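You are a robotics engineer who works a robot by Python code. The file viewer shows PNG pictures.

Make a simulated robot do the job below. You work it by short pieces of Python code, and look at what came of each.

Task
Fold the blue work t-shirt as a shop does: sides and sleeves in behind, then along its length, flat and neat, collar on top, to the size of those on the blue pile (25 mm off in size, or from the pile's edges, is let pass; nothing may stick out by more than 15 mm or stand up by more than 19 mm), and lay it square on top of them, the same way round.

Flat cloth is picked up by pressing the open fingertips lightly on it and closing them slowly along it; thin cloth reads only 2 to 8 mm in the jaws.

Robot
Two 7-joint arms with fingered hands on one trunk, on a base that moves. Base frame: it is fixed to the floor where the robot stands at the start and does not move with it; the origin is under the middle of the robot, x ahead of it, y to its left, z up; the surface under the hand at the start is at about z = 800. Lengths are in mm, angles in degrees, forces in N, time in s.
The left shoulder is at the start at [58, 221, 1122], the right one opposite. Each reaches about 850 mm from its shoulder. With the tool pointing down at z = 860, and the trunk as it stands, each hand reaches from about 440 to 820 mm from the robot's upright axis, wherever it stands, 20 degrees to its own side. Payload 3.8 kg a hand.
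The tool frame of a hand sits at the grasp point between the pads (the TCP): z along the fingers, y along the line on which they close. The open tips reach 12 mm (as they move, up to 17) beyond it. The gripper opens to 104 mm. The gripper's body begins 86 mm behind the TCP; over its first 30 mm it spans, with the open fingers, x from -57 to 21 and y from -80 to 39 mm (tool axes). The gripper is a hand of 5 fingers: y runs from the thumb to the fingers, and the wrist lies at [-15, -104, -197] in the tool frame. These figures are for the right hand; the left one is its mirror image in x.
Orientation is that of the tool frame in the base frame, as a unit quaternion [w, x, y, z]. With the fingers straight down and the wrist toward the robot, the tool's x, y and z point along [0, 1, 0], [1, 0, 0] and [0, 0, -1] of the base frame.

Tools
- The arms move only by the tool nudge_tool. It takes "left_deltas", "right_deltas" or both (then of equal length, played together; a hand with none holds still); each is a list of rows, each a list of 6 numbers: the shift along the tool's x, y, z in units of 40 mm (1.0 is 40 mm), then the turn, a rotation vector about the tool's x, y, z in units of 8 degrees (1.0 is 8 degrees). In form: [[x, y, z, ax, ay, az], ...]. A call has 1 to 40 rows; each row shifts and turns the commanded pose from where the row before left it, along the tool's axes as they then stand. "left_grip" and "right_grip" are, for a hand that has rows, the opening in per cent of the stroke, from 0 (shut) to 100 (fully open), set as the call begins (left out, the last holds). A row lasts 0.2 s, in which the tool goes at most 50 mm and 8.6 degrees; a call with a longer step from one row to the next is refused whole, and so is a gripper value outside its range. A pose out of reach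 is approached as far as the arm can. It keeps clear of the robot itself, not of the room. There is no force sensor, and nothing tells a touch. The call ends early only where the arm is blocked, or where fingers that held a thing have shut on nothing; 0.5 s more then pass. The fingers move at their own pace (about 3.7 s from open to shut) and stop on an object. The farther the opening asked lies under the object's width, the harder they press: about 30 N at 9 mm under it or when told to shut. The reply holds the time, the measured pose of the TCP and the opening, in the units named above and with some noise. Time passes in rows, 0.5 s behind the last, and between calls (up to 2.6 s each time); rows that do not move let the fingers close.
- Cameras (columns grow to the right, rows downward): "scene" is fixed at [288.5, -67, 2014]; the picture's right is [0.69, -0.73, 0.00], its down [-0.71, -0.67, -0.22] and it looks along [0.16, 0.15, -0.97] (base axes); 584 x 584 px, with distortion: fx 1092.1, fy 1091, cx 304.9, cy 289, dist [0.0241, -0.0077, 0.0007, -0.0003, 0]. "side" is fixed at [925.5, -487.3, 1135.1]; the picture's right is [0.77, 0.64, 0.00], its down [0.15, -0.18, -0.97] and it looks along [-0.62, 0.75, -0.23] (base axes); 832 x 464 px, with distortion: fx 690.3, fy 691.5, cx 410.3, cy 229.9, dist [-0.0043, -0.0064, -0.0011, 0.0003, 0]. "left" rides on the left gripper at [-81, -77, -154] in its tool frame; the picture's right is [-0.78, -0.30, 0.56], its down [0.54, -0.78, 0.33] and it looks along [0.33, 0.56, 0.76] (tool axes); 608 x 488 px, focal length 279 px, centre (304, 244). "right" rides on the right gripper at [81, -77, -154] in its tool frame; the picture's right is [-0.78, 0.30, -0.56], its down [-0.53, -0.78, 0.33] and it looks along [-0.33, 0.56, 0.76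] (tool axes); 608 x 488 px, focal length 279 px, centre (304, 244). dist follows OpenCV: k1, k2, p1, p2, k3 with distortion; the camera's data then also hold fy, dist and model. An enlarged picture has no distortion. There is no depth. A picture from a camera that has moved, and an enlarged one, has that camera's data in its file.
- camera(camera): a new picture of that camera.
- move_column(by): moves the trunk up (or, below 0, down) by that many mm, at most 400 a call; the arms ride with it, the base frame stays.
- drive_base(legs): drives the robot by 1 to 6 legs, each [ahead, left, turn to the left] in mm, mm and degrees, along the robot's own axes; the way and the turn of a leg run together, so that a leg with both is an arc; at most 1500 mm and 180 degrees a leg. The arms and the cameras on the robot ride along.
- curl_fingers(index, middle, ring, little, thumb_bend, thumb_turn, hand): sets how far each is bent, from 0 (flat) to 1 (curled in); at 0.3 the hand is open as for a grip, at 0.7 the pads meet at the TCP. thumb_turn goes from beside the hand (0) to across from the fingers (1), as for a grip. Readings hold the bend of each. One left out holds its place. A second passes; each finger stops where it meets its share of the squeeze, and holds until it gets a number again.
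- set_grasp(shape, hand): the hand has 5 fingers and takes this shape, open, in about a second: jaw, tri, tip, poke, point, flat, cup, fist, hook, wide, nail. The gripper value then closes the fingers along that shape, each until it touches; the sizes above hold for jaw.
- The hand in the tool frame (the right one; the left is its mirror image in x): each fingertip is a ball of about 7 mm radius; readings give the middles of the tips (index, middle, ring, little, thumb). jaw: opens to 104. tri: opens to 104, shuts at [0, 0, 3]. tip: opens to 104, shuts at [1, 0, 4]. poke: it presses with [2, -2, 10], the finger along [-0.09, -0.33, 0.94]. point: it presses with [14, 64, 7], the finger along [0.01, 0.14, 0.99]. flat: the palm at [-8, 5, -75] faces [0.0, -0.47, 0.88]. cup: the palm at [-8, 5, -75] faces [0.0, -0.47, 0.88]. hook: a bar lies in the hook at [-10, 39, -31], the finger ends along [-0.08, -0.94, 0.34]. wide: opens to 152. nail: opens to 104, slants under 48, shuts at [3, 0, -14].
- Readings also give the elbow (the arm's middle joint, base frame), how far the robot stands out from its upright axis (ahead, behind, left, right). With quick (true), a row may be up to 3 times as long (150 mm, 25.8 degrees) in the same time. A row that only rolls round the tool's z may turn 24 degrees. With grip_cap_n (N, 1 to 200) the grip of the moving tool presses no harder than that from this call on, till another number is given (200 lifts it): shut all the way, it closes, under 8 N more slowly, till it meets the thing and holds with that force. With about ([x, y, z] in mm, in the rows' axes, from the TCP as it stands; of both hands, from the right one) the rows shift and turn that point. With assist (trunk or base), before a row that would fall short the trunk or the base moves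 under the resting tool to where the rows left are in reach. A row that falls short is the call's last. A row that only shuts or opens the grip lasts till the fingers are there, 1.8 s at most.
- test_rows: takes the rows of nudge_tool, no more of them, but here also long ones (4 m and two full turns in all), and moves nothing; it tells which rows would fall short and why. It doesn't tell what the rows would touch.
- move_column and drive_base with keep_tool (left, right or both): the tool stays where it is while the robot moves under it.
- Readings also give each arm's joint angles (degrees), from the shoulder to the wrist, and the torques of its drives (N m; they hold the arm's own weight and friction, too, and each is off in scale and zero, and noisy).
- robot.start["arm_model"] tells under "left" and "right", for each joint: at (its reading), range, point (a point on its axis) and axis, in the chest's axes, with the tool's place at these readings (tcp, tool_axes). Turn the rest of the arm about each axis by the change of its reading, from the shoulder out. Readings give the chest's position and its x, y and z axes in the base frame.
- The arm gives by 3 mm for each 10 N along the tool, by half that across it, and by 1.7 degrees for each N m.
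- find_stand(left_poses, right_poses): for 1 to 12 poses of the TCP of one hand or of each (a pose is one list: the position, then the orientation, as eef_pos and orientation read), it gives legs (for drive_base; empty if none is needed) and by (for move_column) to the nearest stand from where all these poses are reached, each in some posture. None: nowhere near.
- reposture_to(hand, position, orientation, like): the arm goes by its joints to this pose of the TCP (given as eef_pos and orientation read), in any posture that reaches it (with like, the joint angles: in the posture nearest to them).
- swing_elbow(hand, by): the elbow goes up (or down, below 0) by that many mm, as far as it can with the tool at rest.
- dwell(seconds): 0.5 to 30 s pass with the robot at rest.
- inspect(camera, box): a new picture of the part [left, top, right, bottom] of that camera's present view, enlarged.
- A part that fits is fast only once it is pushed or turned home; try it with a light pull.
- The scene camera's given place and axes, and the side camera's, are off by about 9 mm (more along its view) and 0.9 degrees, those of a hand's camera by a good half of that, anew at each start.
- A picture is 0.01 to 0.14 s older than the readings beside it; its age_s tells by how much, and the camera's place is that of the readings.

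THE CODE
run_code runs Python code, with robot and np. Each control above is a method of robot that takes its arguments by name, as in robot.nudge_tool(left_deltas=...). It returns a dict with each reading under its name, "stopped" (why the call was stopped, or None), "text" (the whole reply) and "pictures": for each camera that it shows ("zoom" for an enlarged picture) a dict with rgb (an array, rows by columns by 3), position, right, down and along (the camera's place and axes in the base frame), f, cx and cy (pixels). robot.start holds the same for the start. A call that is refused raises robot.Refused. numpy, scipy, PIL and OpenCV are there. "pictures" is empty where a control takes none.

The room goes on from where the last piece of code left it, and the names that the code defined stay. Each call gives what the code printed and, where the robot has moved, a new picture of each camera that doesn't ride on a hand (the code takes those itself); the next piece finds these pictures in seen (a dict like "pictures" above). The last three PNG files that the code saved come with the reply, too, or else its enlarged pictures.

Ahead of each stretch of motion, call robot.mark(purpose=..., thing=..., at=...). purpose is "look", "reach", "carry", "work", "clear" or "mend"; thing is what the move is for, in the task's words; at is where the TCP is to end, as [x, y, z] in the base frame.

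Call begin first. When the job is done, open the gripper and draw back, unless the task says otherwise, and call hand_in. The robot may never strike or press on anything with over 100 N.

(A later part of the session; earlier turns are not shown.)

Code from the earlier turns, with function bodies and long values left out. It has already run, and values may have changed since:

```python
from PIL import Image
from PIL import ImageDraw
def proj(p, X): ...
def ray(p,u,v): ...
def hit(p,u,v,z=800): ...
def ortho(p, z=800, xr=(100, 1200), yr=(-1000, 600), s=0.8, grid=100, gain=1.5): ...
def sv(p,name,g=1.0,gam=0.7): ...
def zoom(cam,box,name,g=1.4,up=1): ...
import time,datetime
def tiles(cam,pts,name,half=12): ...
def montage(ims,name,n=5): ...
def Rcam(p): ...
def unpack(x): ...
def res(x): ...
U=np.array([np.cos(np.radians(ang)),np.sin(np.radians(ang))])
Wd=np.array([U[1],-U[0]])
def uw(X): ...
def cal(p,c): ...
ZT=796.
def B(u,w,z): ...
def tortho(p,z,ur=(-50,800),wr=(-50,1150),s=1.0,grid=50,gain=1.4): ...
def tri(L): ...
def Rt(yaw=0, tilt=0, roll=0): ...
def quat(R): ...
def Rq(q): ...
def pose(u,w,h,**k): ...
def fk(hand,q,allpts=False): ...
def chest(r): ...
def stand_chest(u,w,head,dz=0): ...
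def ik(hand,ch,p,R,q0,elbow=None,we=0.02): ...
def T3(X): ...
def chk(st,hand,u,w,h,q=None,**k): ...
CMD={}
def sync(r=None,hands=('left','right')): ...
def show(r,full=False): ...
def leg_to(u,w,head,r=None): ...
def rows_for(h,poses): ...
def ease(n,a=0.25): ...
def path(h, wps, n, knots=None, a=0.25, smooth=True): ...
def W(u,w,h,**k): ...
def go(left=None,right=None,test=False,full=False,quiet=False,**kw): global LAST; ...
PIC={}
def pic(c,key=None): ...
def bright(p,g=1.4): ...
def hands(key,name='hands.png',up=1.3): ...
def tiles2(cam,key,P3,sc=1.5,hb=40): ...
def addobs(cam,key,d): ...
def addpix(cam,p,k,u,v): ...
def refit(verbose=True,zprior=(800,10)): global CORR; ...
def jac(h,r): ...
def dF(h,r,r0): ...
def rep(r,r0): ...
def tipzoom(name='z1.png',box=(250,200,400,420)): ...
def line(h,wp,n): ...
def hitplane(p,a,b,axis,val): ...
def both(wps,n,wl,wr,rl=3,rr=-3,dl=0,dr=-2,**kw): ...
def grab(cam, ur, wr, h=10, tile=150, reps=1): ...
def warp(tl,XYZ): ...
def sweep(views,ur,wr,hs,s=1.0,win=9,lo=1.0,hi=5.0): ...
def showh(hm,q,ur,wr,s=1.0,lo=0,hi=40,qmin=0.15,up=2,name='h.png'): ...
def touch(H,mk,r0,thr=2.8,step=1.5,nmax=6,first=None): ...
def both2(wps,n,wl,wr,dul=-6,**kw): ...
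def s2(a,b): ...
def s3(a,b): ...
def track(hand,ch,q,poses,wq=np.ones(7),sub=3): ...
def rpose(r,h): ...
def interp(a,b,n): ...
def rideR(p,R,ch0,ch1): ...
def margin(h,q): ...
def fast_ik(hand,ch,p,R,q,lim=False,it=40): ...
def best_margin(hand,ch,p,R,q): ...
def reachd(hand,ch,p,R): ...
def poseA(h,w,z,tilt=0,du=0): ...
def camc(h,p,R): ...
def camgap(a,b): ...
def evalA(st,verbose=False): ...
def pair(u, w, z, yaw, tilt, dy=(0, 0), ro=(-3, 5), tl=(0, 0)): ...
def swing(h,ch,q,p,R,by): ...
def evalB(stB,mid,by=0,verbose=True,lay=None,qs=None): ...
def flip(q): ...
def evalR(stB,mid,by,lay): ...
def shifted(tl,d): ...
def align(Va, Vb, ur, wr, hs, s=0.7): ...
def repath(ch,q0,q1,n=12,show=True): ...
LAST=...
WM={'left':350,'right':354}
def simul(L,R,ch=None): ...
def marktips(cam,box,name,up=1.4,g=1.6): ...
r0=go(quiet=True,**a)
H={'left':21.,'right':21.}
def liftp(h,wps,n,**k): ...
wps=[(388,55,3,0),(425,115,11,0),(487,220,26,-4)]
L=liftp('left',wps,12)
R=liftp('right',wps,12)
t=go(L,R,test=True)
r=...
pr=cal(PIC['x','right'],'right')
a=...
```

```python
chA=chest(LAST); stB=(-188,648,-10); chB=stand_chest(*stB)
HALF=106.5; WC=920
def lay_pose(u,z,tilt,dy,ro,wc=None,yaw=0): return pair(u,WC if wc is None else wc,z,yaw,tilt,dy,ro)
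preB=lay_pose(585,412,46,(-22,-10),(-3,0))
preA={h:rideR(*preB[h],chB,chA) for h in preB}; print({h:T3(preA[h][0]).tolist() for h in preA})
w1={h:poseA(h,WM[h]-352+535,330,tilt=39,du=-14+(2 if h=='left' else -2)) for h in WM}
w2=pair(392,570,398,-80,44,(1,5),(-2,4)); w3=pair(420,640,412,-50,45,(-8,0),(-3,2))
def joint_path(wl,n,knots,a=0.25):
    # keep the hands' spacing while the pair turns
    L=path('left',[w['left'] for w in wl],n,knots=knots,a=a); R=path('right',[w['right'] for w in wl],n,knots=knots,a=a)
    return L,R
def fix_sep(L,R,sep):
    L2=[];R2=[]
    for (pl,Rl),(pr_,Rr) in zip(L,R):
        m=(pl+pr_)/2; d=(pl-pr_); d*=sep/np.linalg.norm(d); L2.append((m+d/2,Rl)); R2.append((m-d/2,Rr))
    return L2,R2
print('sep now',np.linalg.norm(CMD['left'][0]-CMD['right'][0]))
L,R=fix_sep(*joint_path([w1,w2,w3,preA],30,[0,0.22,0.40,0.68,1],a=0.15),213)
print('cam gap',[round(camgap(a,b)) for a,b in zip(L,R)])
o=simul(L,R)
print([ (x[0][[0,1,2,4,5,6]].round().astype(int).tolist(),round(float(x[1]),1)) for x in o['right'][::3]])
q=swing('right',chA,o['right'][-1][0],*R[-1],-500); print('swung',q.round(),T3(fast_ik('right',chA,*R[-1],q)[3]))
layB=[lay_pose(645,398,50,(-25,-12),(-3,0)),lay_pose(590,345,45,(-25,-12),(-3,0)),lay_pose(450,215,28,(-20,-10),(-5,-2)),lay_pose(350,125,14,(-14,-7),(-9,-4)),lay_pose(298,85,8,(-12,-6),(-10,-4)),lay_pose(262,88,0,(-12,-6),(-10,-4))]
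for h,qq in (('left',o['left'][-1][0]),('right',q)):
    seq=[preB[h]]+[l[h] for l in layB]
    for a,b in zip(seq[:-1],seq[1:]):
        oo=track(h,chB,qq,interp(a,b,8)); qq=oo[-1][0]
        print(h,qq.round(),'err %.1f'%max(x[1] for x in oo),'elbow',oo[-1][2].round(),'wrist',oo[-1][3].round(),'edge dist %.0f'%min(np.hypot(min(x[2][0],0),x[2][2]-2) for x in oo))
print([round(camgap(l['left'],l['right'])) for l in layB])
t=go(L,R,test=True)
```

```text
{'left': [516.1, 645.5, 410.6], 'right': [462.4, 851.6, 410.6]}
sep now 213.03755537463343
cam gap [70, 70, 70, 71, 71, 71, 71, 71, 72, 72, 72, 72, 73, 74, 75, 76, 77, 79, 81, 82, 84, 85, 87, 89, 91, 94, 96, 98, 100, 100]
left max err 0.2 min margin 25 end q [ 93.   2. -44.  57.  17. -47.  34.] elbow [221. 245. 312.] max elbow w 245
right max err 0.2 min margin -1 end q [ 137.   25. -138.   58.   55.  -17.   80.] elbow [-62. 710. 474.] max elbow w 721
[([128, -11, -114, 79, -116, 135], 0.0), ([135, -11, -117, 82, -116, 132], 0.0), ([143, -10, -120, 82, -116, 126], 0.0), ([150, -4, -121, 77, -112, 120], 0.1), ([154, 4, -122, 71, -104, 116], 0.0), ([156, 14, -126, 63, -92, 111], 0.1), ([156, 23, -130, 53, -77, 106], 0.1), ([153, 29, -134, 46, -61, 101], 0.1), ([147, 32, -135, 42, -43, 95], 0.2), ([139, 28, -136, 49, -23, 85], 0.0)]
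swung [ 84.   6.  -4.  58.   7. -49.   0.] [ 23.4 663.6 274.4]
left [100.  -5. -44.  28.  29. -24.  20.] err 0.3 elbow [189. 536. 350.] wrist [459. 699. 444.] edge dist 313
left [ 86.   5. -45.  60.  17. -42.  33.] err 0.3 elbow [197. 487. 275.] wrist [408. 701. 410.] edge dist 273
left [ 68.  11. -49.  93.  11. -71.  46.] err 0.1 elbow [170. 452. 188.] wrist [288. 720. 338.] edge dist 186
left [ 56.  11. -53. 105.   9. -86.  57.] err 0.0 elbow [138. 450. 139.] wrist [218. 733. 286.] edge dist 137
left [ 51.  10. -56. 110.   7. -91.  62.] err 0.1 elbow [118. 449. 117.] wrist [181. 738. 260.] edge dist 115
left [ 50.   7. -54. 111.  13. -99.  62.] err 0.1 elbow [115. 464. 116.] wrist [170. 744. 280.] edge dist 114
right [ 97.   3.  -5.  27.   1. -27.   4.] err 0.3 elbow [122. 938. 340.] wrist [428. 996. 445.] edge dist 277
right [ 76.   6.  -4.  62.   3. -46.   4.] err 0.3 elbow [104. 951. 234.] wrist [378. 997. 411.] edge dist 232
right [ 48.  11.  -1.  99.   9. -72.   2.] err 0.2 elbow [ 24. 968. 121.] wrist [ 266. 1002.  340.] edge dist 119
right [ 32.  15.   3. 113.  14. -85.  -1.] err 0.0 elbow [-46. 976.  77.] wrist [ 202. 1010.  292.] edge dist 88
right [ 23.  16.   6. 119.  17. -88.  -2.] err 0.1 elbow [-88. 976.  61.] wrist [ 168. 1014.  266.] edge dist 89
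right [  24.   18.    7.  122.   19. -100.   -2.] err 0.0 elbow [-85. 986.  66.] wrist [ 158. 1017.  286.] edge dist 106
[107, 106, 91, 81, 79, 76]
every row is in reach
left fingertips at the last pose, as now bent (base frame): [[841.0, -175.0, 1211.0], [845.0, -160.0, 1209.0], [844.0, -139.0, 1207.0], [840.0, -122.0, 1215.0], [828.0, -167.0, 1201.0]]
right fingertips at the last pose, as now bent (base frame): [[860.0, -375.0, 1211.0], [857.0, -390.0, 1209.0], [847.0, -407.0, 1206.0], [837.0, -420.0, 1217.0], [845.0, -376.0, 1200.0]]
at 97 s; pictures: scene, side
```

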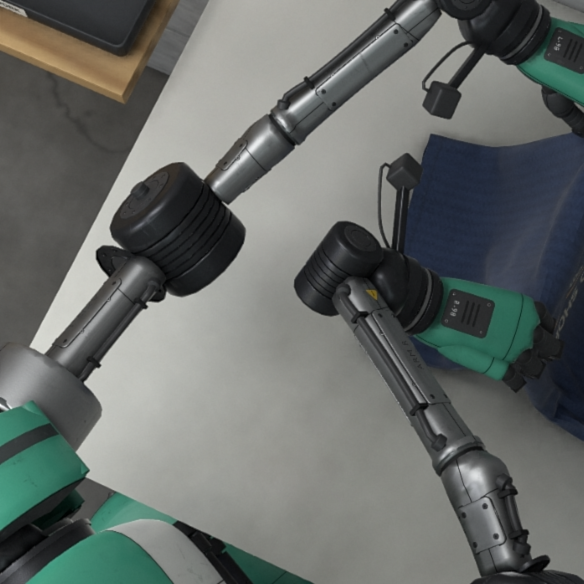

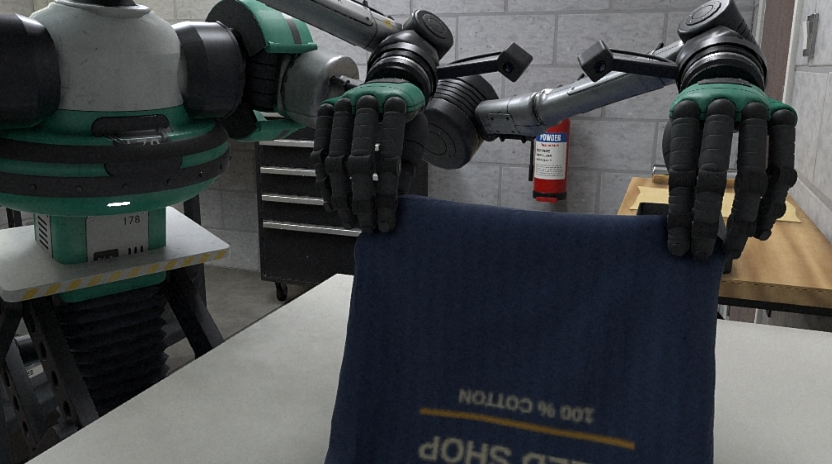

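```python
robot.mark(purpose='carry',thing='blue work t-shirt',at=[float(v) for v in R[-1][0]])
t0=time.time(); r=go(L,R,full=True); print(time.time()-t0); hands('y'); pic('side','y'); pic('scene','y')
bright(PIC['y','side'],1.6).resize((1664,928),Image.LANCZOS).save('z2.png')
```

```text
t 104.0 stopped None base [-186.7  289. ] -24.7 chest z 1128.9
left [516.9 645.  410.8] w=0.0 elbow [222. 241. 316.] err [ 0.8 -0.5  0.2] rot [-0.1 -0.2 -0.1]
   q [93.6, 3.2, -45.9, 57.1, 18.0, -46.4, 35.3] tq [19.25, 0.34, 5.42, 4.79, -0.52, 1.1, -0.04] 
   tips [[-6.0, 11.3, 6.8], [8.8, 10.3, 6.8], [27.9, -0.4, 1.5], [43.0, 2.0, -11.5], [0.4, -6.0, 2.0]] bend [0.64, 0.65, 0.71, 0.72, 0.7, 1.0]
right [462.2 851.9 409.3] w=0.0 elbow [-65. 731. 446.] err [-0.2  0.3 -1.3] rot [-0.1  0.2  0.2]
   q [129.9, 30.7, -121.1, 58.6, 51.6, -23.0, 68.7] tq [17.9, -1.19, 7.12, -3.6, -0.48, 0.31, 0.06] 
   tips [[5.9, 12.8, 5.8], [-11.7, 7.4, 5.0], [-28.4, 1.5, 1.6], [-43.6, 2.0, -12.5], [6.5, -4.9, 0.7]] bend [0.63, 0.69, 0.71, 0.72, 0.69, 0.99]
77.93744921684265
at 105 s; pictures: scene, side, hands.png, z2.png
```

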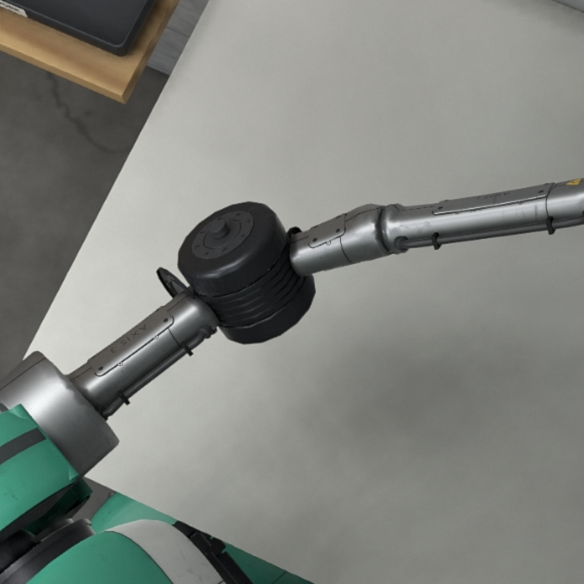

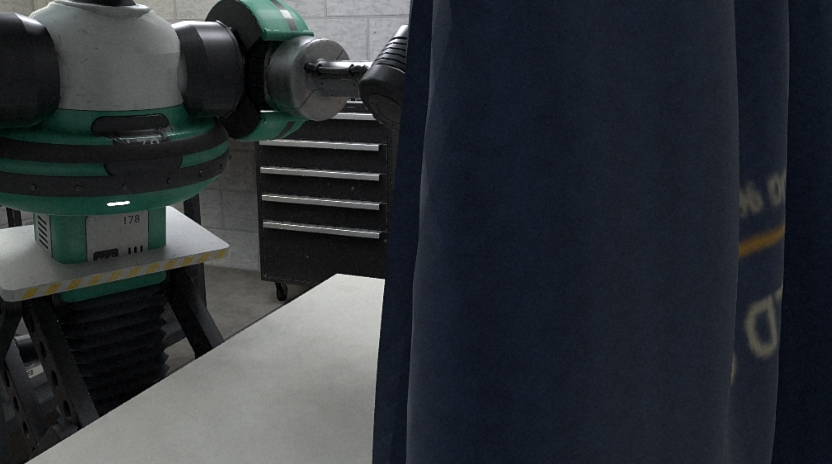

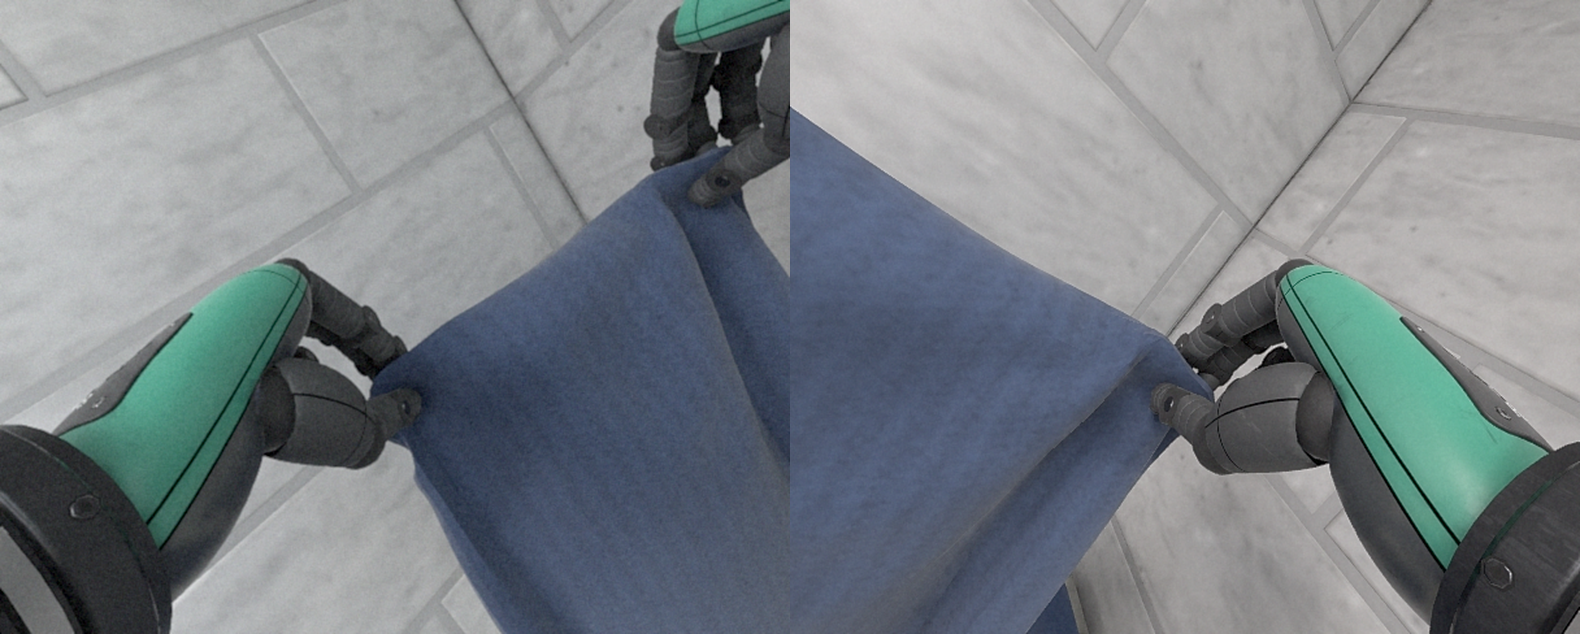

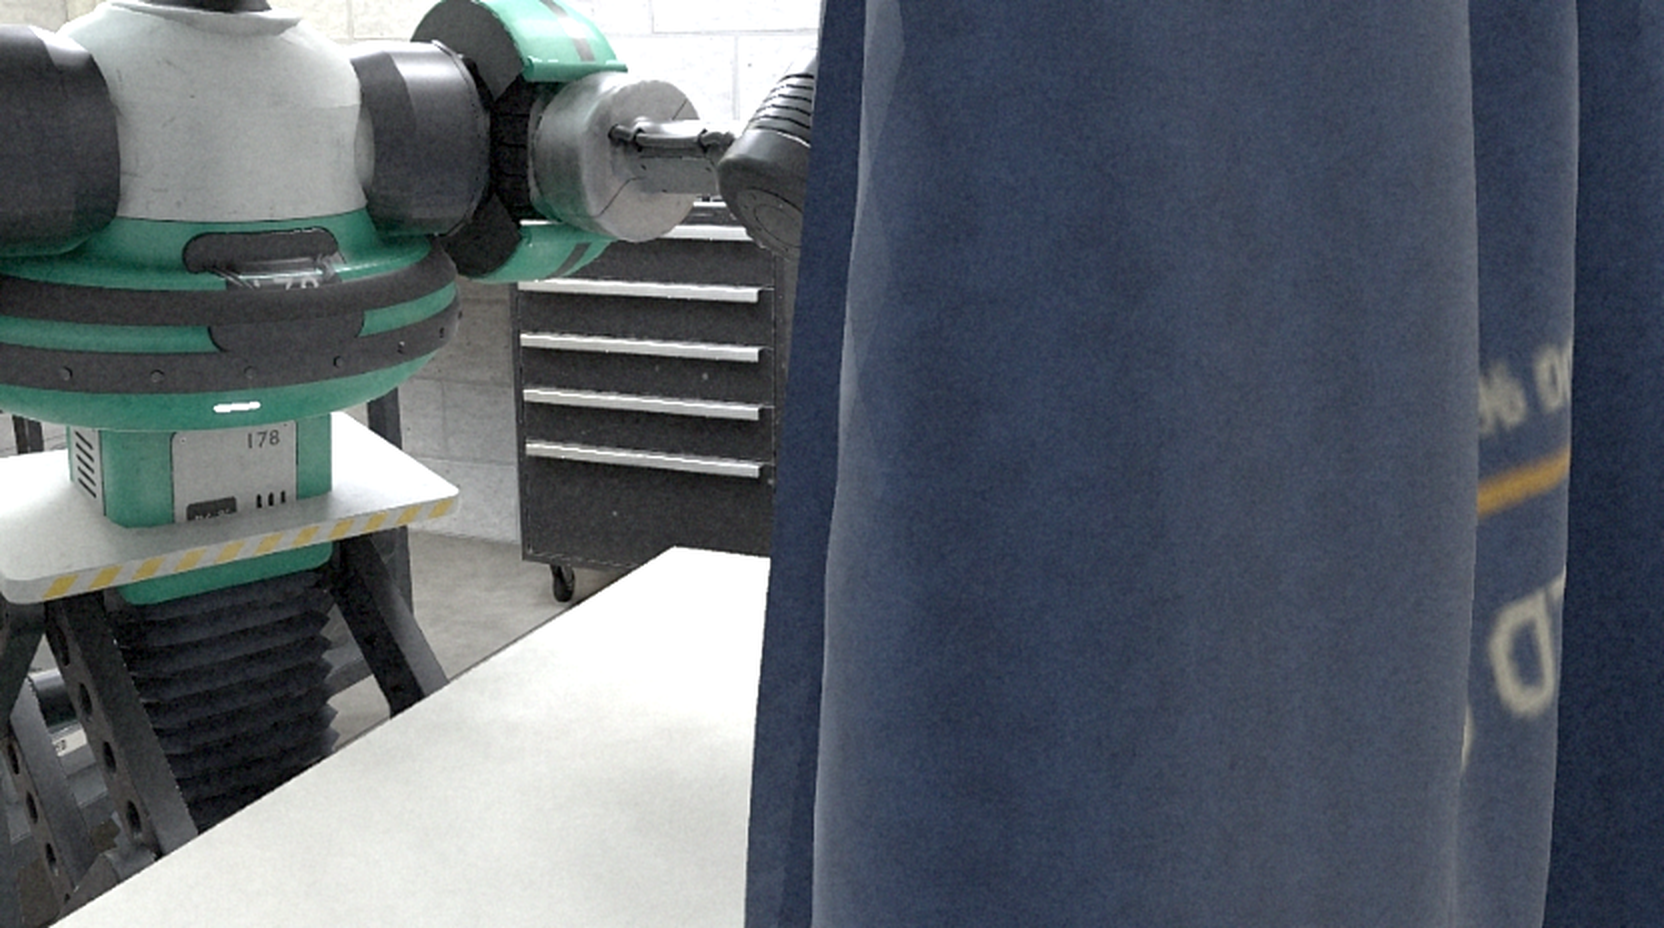

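```python
r=robot.swing_elbow(hand='right',by=-175); LAST=r; show(r,True); print(r['stands out'])
```

```text
t 107.7 stopped None base [-186.7  289. ] -24.7 chest z 1129.2
left [517.2 644.6 410.7] w=0.0 elbow [222. 241. 316.] err [ 1.1 -0.9  0.1] rot [-0.1 -0.4 -0.1]
   q [93.6, 3.3, -46.0, 57.0, 18.1, -46.3, 35.4] tq [19.54, -0.31, 5.48, 4.86, -0.49, 1.14, -0.04] 
   tips [[-6.0, 11.3, 6.8], [8.8, 10.3, 6.8], [27.9, -0.4, 1.5], [43.0, 2.0, -11.5], [0.4, -6.0, 2.0]] bend [0.64, 0.65, 0.71, 0.72, 0.7, 1.0]
right [462.5 851.6 409.1] w=0.0 elbow [ 29. 652. 274.] err [ 0.1  0.  -1.5] rot [ 0.1  0.3 -0. ]
   q [83.6, 3.0, 1.5, 58.2, 4.6, -49.5, -3.8] tq [19.14, 0.33, 0.05, 7.27, -0.12, 1.04, 0.05] 
   tips [[5.9, 12.8, 5.8], [-12.0, 7.6, 3.8], [-28.4, 1.5, 1.6], [-43.6, 2.0, -12.5], [6.5, -4.9, 0.7]] bend [0.63, 0.69, 0.71, 0.72, 0.69, 0.99]
[840.0, 370.0, 340.0, 350.0]
at 108 s; pictures: scene, side
```

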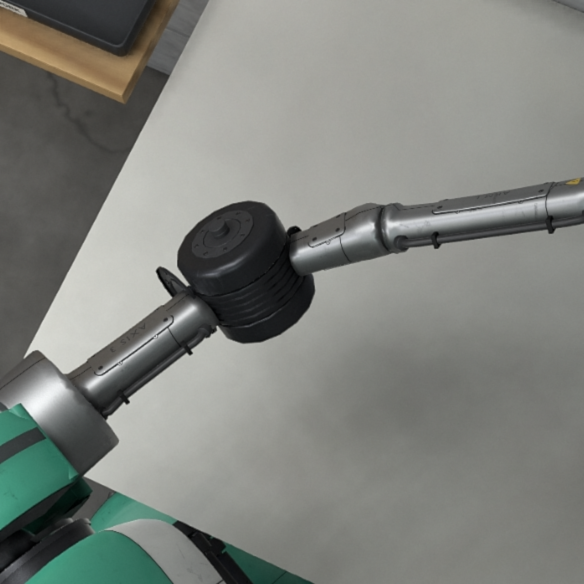

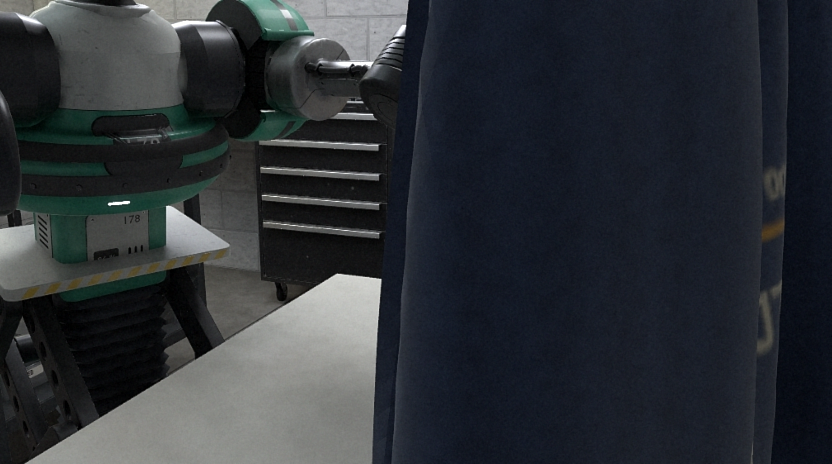

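```python
robot.mark(purpose='carry',thing='blue work t-shirt',at=[float(v) for v in preB['right'][0]])
lg=leg_to(-189,645,-10); print(lg); ch0=chest(LAST)
LAST=robot.drive_base(legs=[lg]); ch1=chest(LAST)
CM0=dict(CMD); sync(); show(LAST,True); print(LAST['stands out'])
hands('z'); pic('side','z')
```

```text
[104.26760393732748, -341.3769764308874, 14.707896728666196]
t 110.8 stopped None base [-186.1  641.8] -10.1 chest z 1129.2
left [583.9 804.7 410.4] w=0.0 elbow [197. 487. 316.] err [0. 0. 0.] rot [0. 0. 0.]
   q [93.6, 3.3, -46.0, 57.1, 18.1, -46.3, 35.4] tq [19.4, -0.25, 5.38, 4.29, -0.63, 1.04, -0.01] 
   tips [[-6.0, 11.3, 6.8], [8.8, 10.3, 6.8], [27.9, -0.4, 1.5], [43.0, 2.0, -11.5], [0.4, -6.0, 2.0]] bend [0.64, 0.65, 0.71, 0.72, 0.7, 1.0]
right [ 583.4 1018.9  409.1] w=0.0 elbow [113. 934. 274.] err [0. 0. 0.] rot [0. 0. 0.]
   q [83.6, 3.1, 1.3, 58.3, 4.5, -49.5, -3.6] tq [19.0, 0.51, 0.23, 6.9, -0.05, 1.05, -0.01] 
   tips [[5.3, 12.1, 6.8], [-9.5, 5.1, 4.2], [-27.7, -0.6, 1.2], [-43.1, 1.1, -12.0], [6.8, -4.8, 2.4]] bend [0.63, 0.7, 0.72, 0.72, 0.7, 0.99]
[840.0, 360.0, 360.0, 360.0]
at 112 s; pictures: scene, side, hands.png
```

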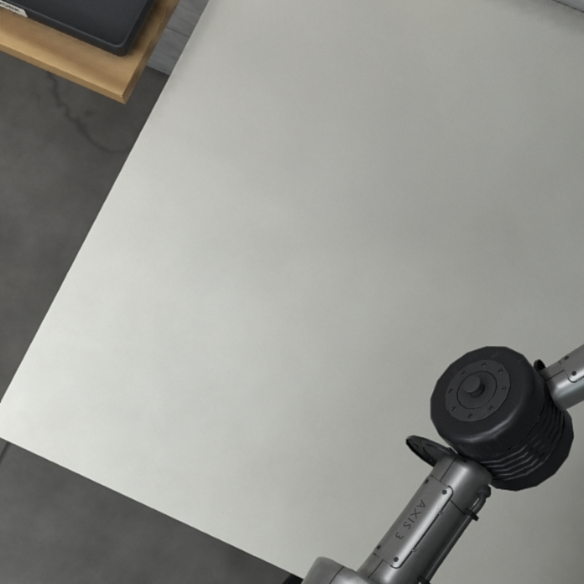

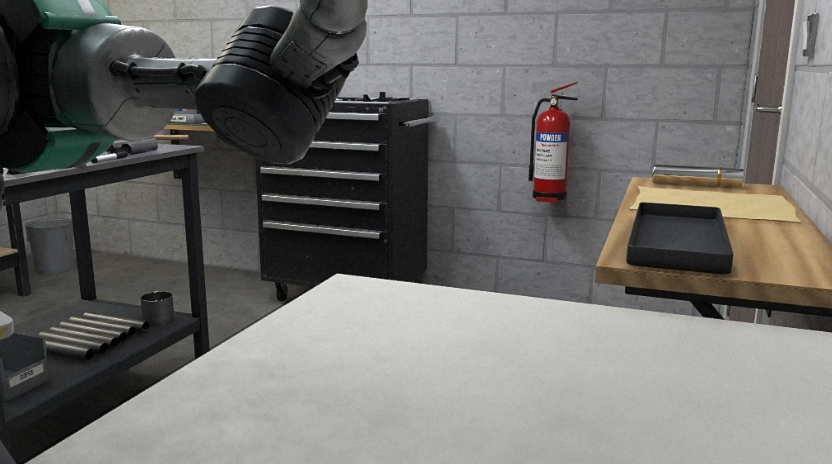

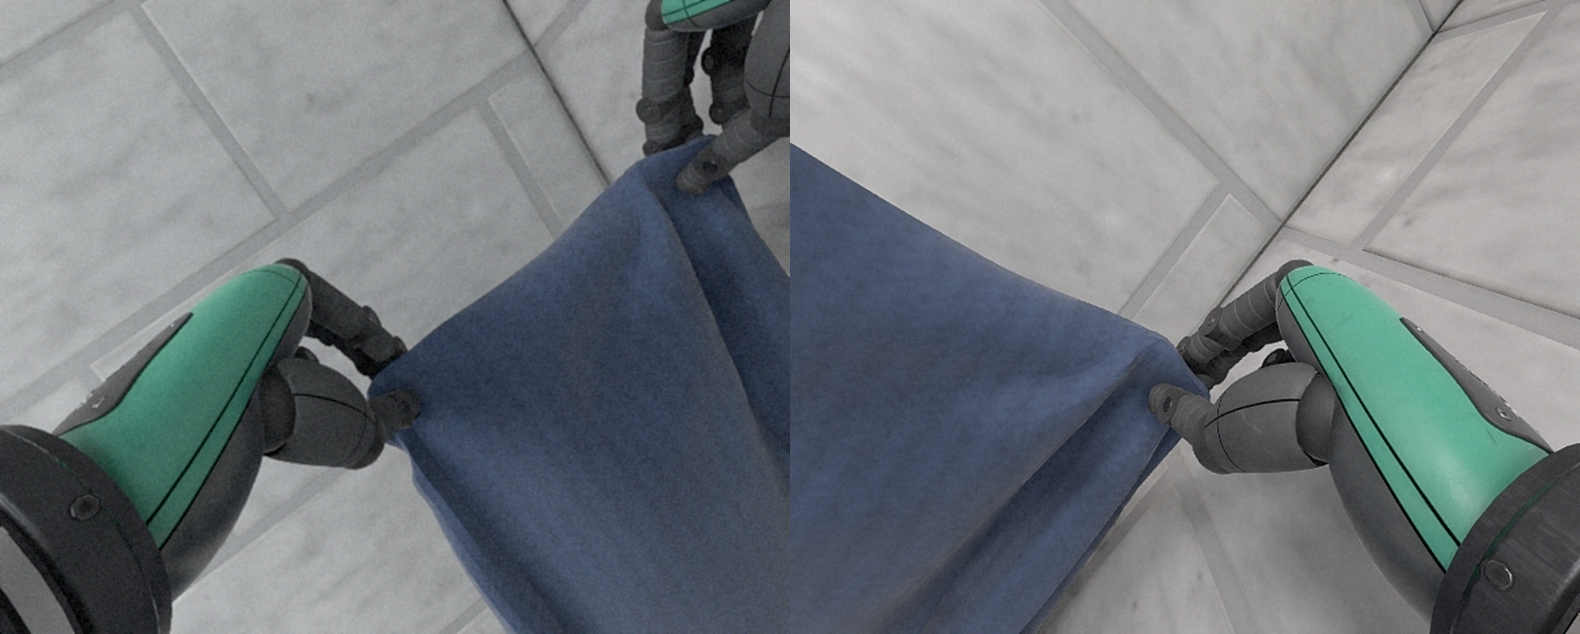

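```python
show(LAST)
pl=cal(pic('left','z2'),'left'); pr=cal(pic('right','z2'),'right')
def overlay(p,name,up=1.6):
    I=bright(p,1.5).resize((int(608*up),int(488*up)),Image.LANCZOS); D=ImageDraw.Draw(I)
    for (u,w),col in (((745,1100),(255,0,0)),):
        pts_=np.array([B(u,w,ZT+h) for h in np.linspace(0,700,30)]); uv,d=proj(p,pts_)
        for (x,y),dd in zip(uv*up,d):
            if dd>0: D.ellipse([x-2,y-2,x+2,y+2],fill=col)
    for h in ('left','right'):
        pp_,R=rpose(LAST,h)
        for t in LAST[h+'_fingertips']:
            uv,d=proj(p,pp_+R@np.array(t)); r_=7*p['f']/d*up; x,y=uv*up
            if d>0: D.ellipse([x-r_,y-r_,x+r_,y+r_],outline=(255,255,0))
    return I
montage([overlay(pl,'l'),overlay(pr,'r')],'z1.png',2)
# wall corner from the two present views and the two earlier ones
def corner(views):
    A=[];b=[]
    for p,pix in views:
        for a_,b_ in pix:
            d=ray(p,a_/1.3,b_/1.3); d2=np.array([d[:2]@U,d[:2]@Wd]); n=np.array([-d2[1],d2[0]])/np.linalg.norm(d2); A.append(n); b.append(n@uw(p['position']))
    s=np.linalg.lstsq(np.array(A),np.array(b),rcond=None)[0]; return s.round(1),(np.array(A)@s-b).round(1)
vz=[(cal(PIC['z','left'],'left'),[(503,0),(608,182)]),(cal(PIC['z','right'],'right'),[(1437-790,33),(1283-790,224)])]
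vy=[(cal(PIC['y','left'],'left'),[(455,0),(587,218)]),(cal(PIC['y','right'],'right'),[(1353-790,103),(1255-790,228)])]
vx=[(cal(PIC['x','left'],'left'),[(165,90),(262,192)]),(cal(PIC['x','right'],'right'),[(1008-790,0),(970-790,125)])]
print('z',corner(vz)); print('y',corner(vy)); print('x',corner(vx)); print('all',corner(vz+vy+vx))
```

```text
t 110.8 stopped None base [-186.1  641.8] -10.1 chest z 1129.2
left [583.9 804.7 410.4] w=0.0 elbow [197. 487. 316.] err [0. 0. 0.] rot [0. 0. 0.]
right [ 583.4 1018.9  409.1] w=0.0 elbow [113. 934. 274.] err [0. 0. 0.] rot [0. 0. 0.]
z (array([ 766.8, 1119.4]), array([ 1.4, -1.3, -1. ,  0.9]))
y (array([ 735.6, 1090.8]), array([ 3.7, -3.3, -0.8,  0.4]))
x (array([674. , 935.1]), array([ 0.7, -0.3,  3.2, -3.6]))
all (array([ 756.5, 1111.6]), array([ 2. , -0.7, -2. , -0.1,  0.8, -6.5, -0.7,  0.5, -7.4, -8.7, 15.6,
        6.8]))
at 113 s; pictures: z1.png
```

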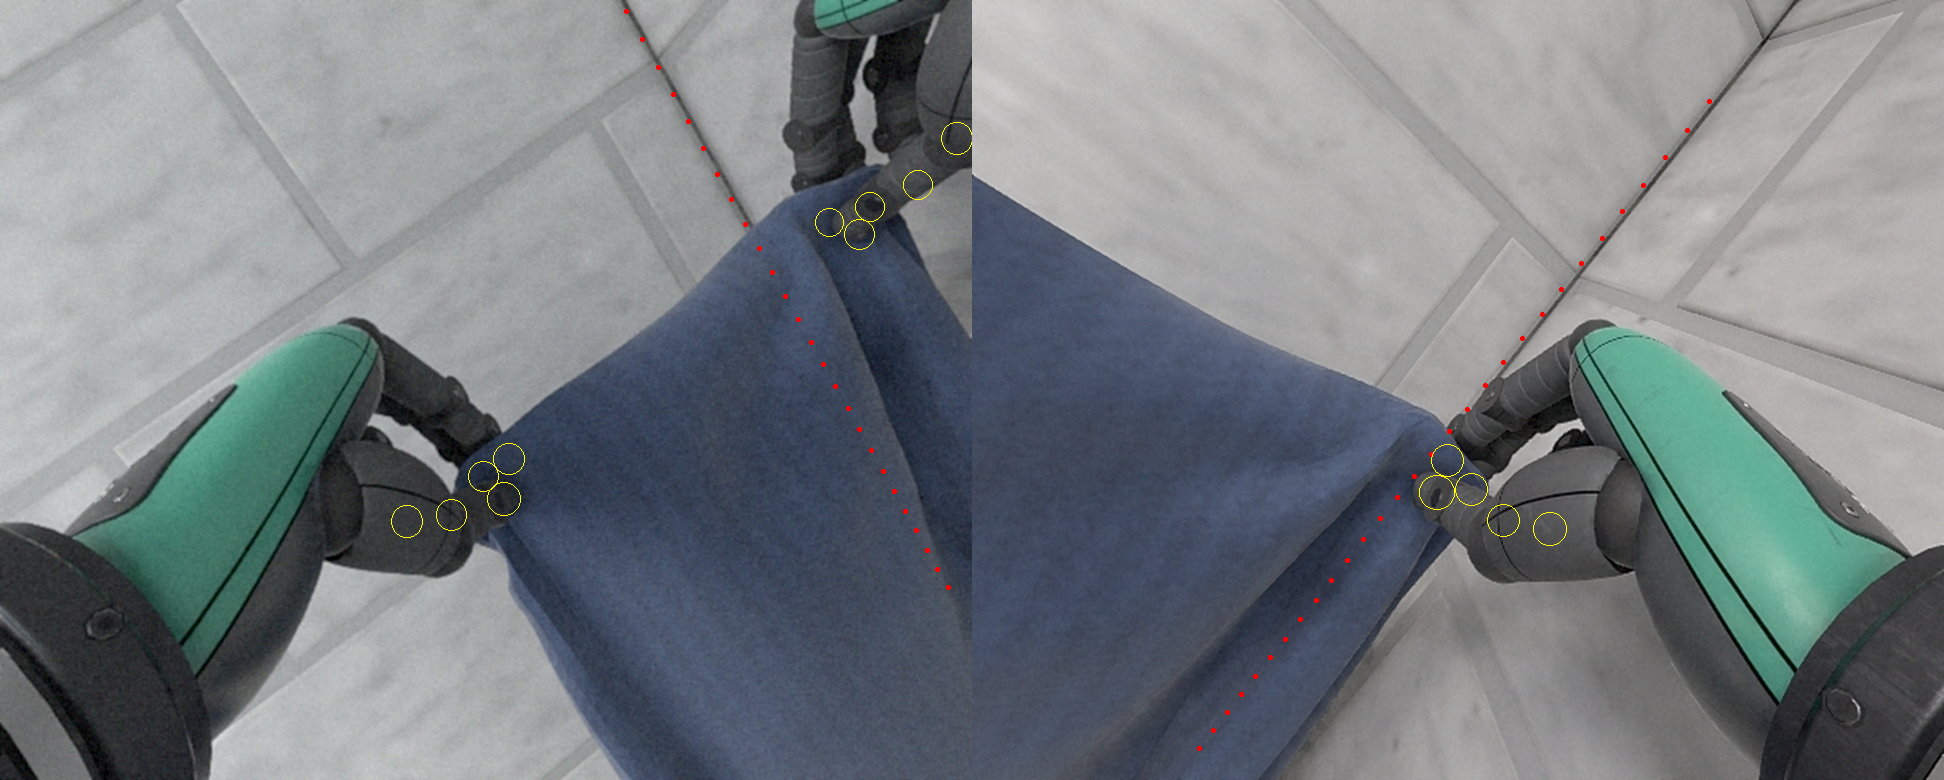

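```python
HALF=110.5; WC=917
def lp(u,z,tilt,dy,ro,wc=None,yaw=0): return pair(u,WC if wc is None else wc,z,yaw,tilt,dy,ro)
wl=[lp(635,400,51,(-22,-11),(-2,-1)),lp(652,372,52,(-22,-11),(-2,-1)),lp(622,336,46,(-21,-11),(-3,-2)),lp(560,283,33,(-18,-10),(-4,-3)),lp(480,215,20,(-14,-8),(-6,-4))]
L,R=joint_path(wl,22,[0,0.17,0.29,0.44,0.69,1],a=0.15)
print(np.array([T3((a[0]+b[0])/2) for a,b in zip(L,R)])[:,[0,2]].round().tolist())
print('sep',[round(np.linalg.norm(a[0]-b[0])) for a,b in zip(L,R)],'cam',min(round(camgap(a,b)) for a,b in zip(L,R)))
o=simul(L,R); print('min elbow angle',[min(x[0][3] for x in o[h]).round() for h in o])
HB=np.array([[-58,-30,-129],[-58,39,-100],[-58,39,-86],[-52,62,-60],[-50,45,-25],[-50,5,-12],[-60,-104,-197],[-58,-68,-129]])
print('right hand max w',max(T3(p+R_@x)[1] for p,R_ in R for x in HB),'max u',max(T3(p+R_@x)[0] for p,R_ in R for x in HB))
t=go(L,R,test=True)
```

```text
[[588.0, 410.0], [601.0, 409.0], [616.0, 406.0], [629.0, 402.0], [640.0, 396.0], [649.0, 384.0], [652.0, 370.0], [645.0, 358.0], [632.0, 346.0], [620.0, 334.0], [608.0, 323.0], [596.0, 312.0], [582.0, 301.0], [569.0, 291.0], [556.0, 280.0], [543.0, 269.0], [530.0, 258.0], [517.0, 247.0], [504.0, 235.0], [492.0, 225.0], [483.0, 218.0], [480.0, 215.0]]
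sep [215, 217, 219, 221, 221, 221, 221, 221, 221, 221, 221, 221, 221, 221, 221, 221, 221, 221, 221, 221, 221, 221] cam 81
left max err 0.1 min margin 17 end q [ 75.   6. -49.  79.  16. -74.  47.] elbow [180. 474. 222.] max elbow w 534
right max err 0.3 min margin 20 end q [ 60.   6.   2.  83.   5. -76.  -6.] elbow [ 65. 942. 162.] max elbow w 942
min elbow angle [np.float64(27.0), np.float64(22.0)]
right hand max w 1079.8 max u 649.8
every row is in reach
left fingertips at the last pose, as now bent (base frame): [[862.0, -334.0, 1010.0], [862.0, -319.0, 1008.0], [848.0, -301.0, 1008.0], [845.0, -285.0, 1019.0], [845.0, -329.0, 1008.0]]
right fingertips at the last pose, as now bent (base frame): [[933.0, -530.0, 1010.0], [930.0, -545.0, 1011.0], [926.0, -565.0, 1013.0], [925.0, -579.0, 1026.0], [916.0, -531.0, 1008.0]]
at 113 s; pictures: scene, side
```

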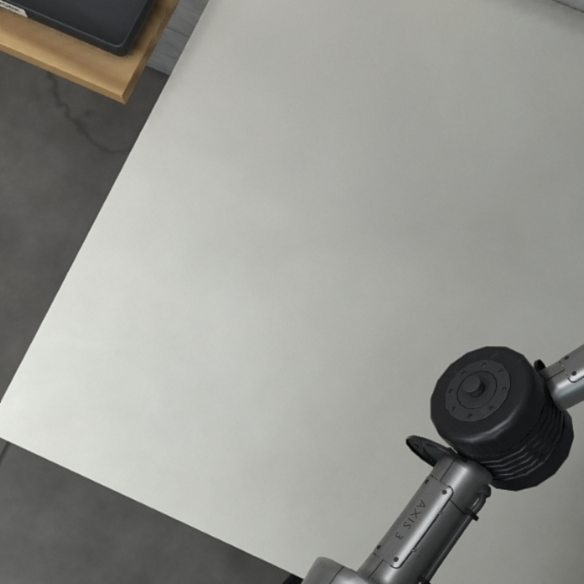

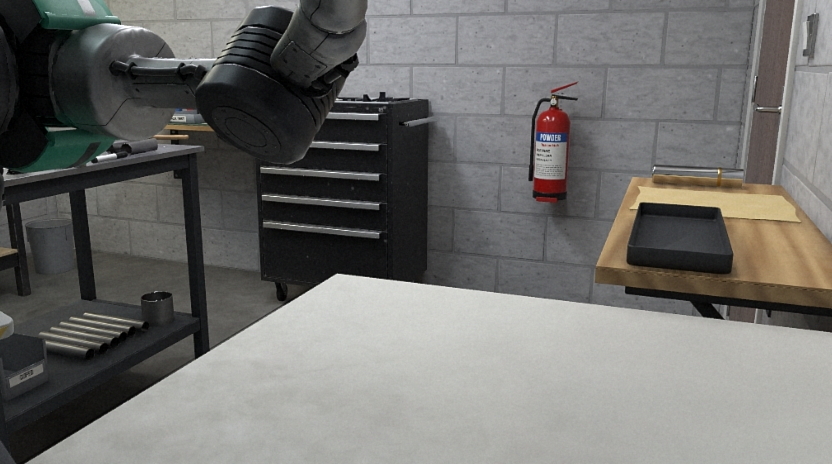

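```python
robot.mark(purpose='carry',thing='blue work t-shirt, onto the blue pile',at=[float(v) for v in B(300,1027,ZT+75)])
r=go(L,R,full=True); hands('A')
```

```text
t 118.5 stopped None base [-186.2  641.4] -10.1 chest z 1130.0
left [480.1 805.6 215.6] w=0.0 elbow [196. 444. 271.] err [ 0.1 -0.9  0.6] rot [-0.1 -0.2 -0.1]
   q [85.9, 12.7, -65.2, 79.0, 28.0, -69.9, 58.4] tq [17.44, -0.58, 7.43, 2.83, -0.78, 0.63, -0.04] 
   tips [[-6.1, 9.5, 5.2], [9.8, 11.1, 6.0], [27.9, -0.4, 1.5], [43.0, 2.0, -11.5], [0.8, -6.5, 2.5]] bend [0.65, 0.65, 0.71, 0.72, 0.7, 1.0]
right [ 479.8 1025.6  215.6] w=0.0 elbow [  46. 1001.  177.] err [-0.2 -1.9  0.6] rot [-0.1 -0.3  0.1]
   q [60.8, 20.2, -13.0, 83.4, 17.1, -73.7, 7.2] tq [16.5, 1.44, 3.67, 5.69, -0.2, 0.87, -0.02] 
   tips [[5.3, 12.1, 6.8], [-8.9, 5.3, 4.1], [-27.7, -0.6, 1.2], [-43.1, 1.1, -12.0], [7.9, -5.9, 2.1]] bend [0.64, 0.7, 0.72, 0.72, 0.7, 0.98]
at 119 s; pictures: scene, side, hands.png
```

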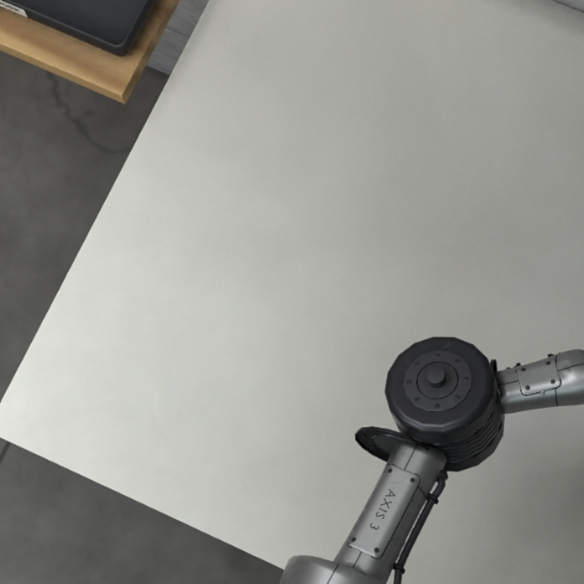

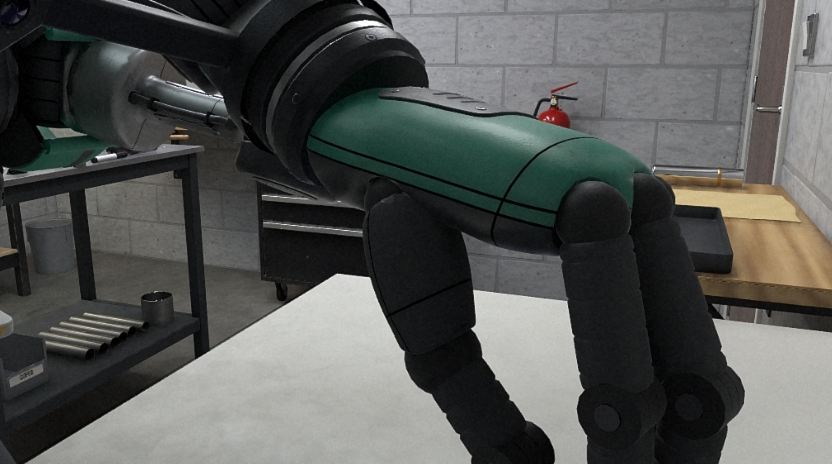

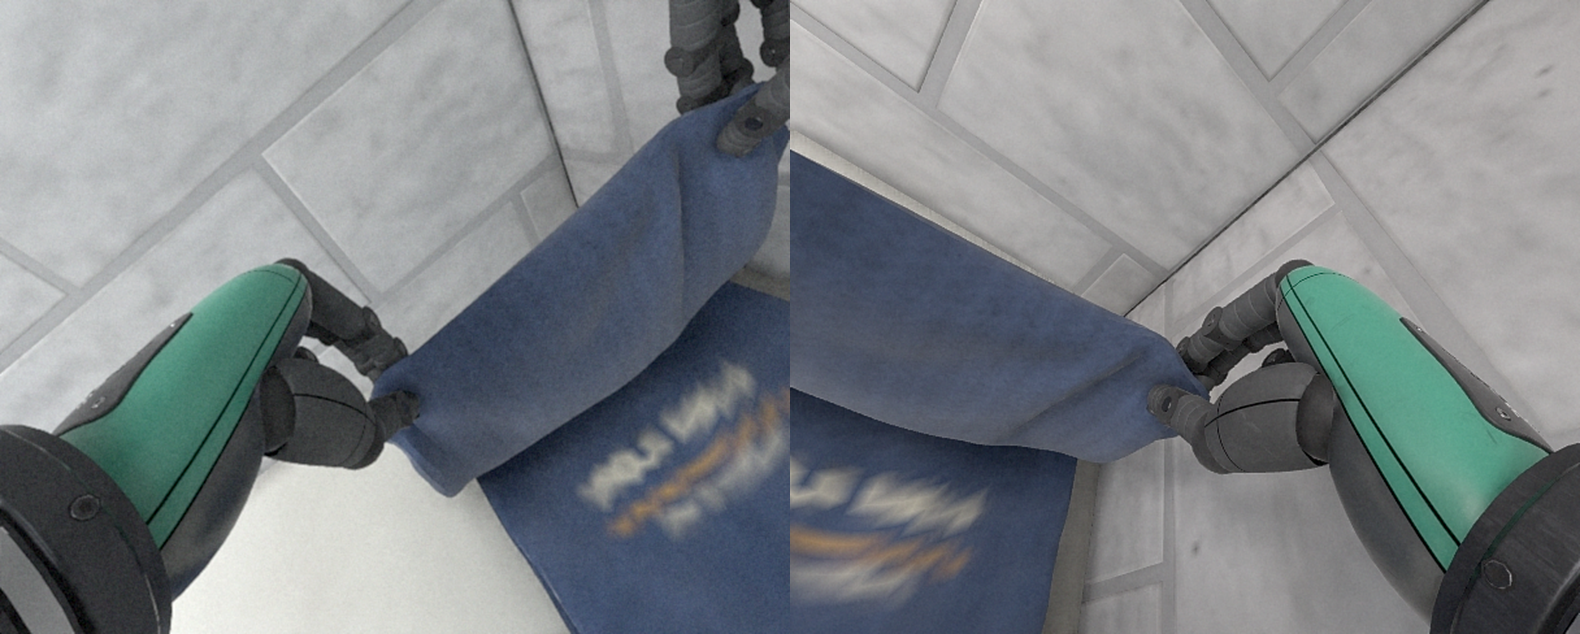

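```python
import inspect
print(HALF, WC)
show(LAST, True)
```

```text
110.5 917
t 118.5 stopped None base [-186.2  641.4] -10.1 chest z 1130.0
left [480.1 805.6 215.6] w=0.0 elbow [196. 444. 271.] err [ 0.1 -0.9  0.6] rot [-0.1 -0.2 -0.1]
   q [85.9, 12.7, -65.2, 79.0, 28.0, -69.9, 58.4] tq [17.44, -0.58, 7.43, 2.83, -0.78, 0.63, -0.04] 
   tips [[-6.1, 9.5, 5.2], [9.8, 11.1, 6.0], [27.9, -0.4, 1.5], [43.0, 2.0, -11.5], [0.8, -6.5, 2.5]] bend [0.65, 0.65, 0.71, 0.72, 0.7, 1.0]
right [ 479.8 1025.6  215.6] w=0.0 elbow [  46. 1001.  177.] err [-0.2 -1.9  0.6] rot [-0.1 -0.3  0.1]
   q [60.8, 20.2, -13.0, 83.4, 17.1, -73.7, 7.2] tq [16.5, 1.44, 3.67, 5.69, -0.2, 0.87, -0.02] 
   tips [[5.3, 12.1, 6.8], [-8.9, 5.3, 4.1], [-27.7, -0.6, 1.2], [-43.1, 1.1, -12.0], [7.9, -5.9, 2.1]] bend [0.64, 0.7, 0.72, 0.72, 0.7, 0.98]
at 119 s; pictures: none, as the robot has not moved
```

```python
hands('c1')
```

```text
at 119 s; pictures: hands.png
```

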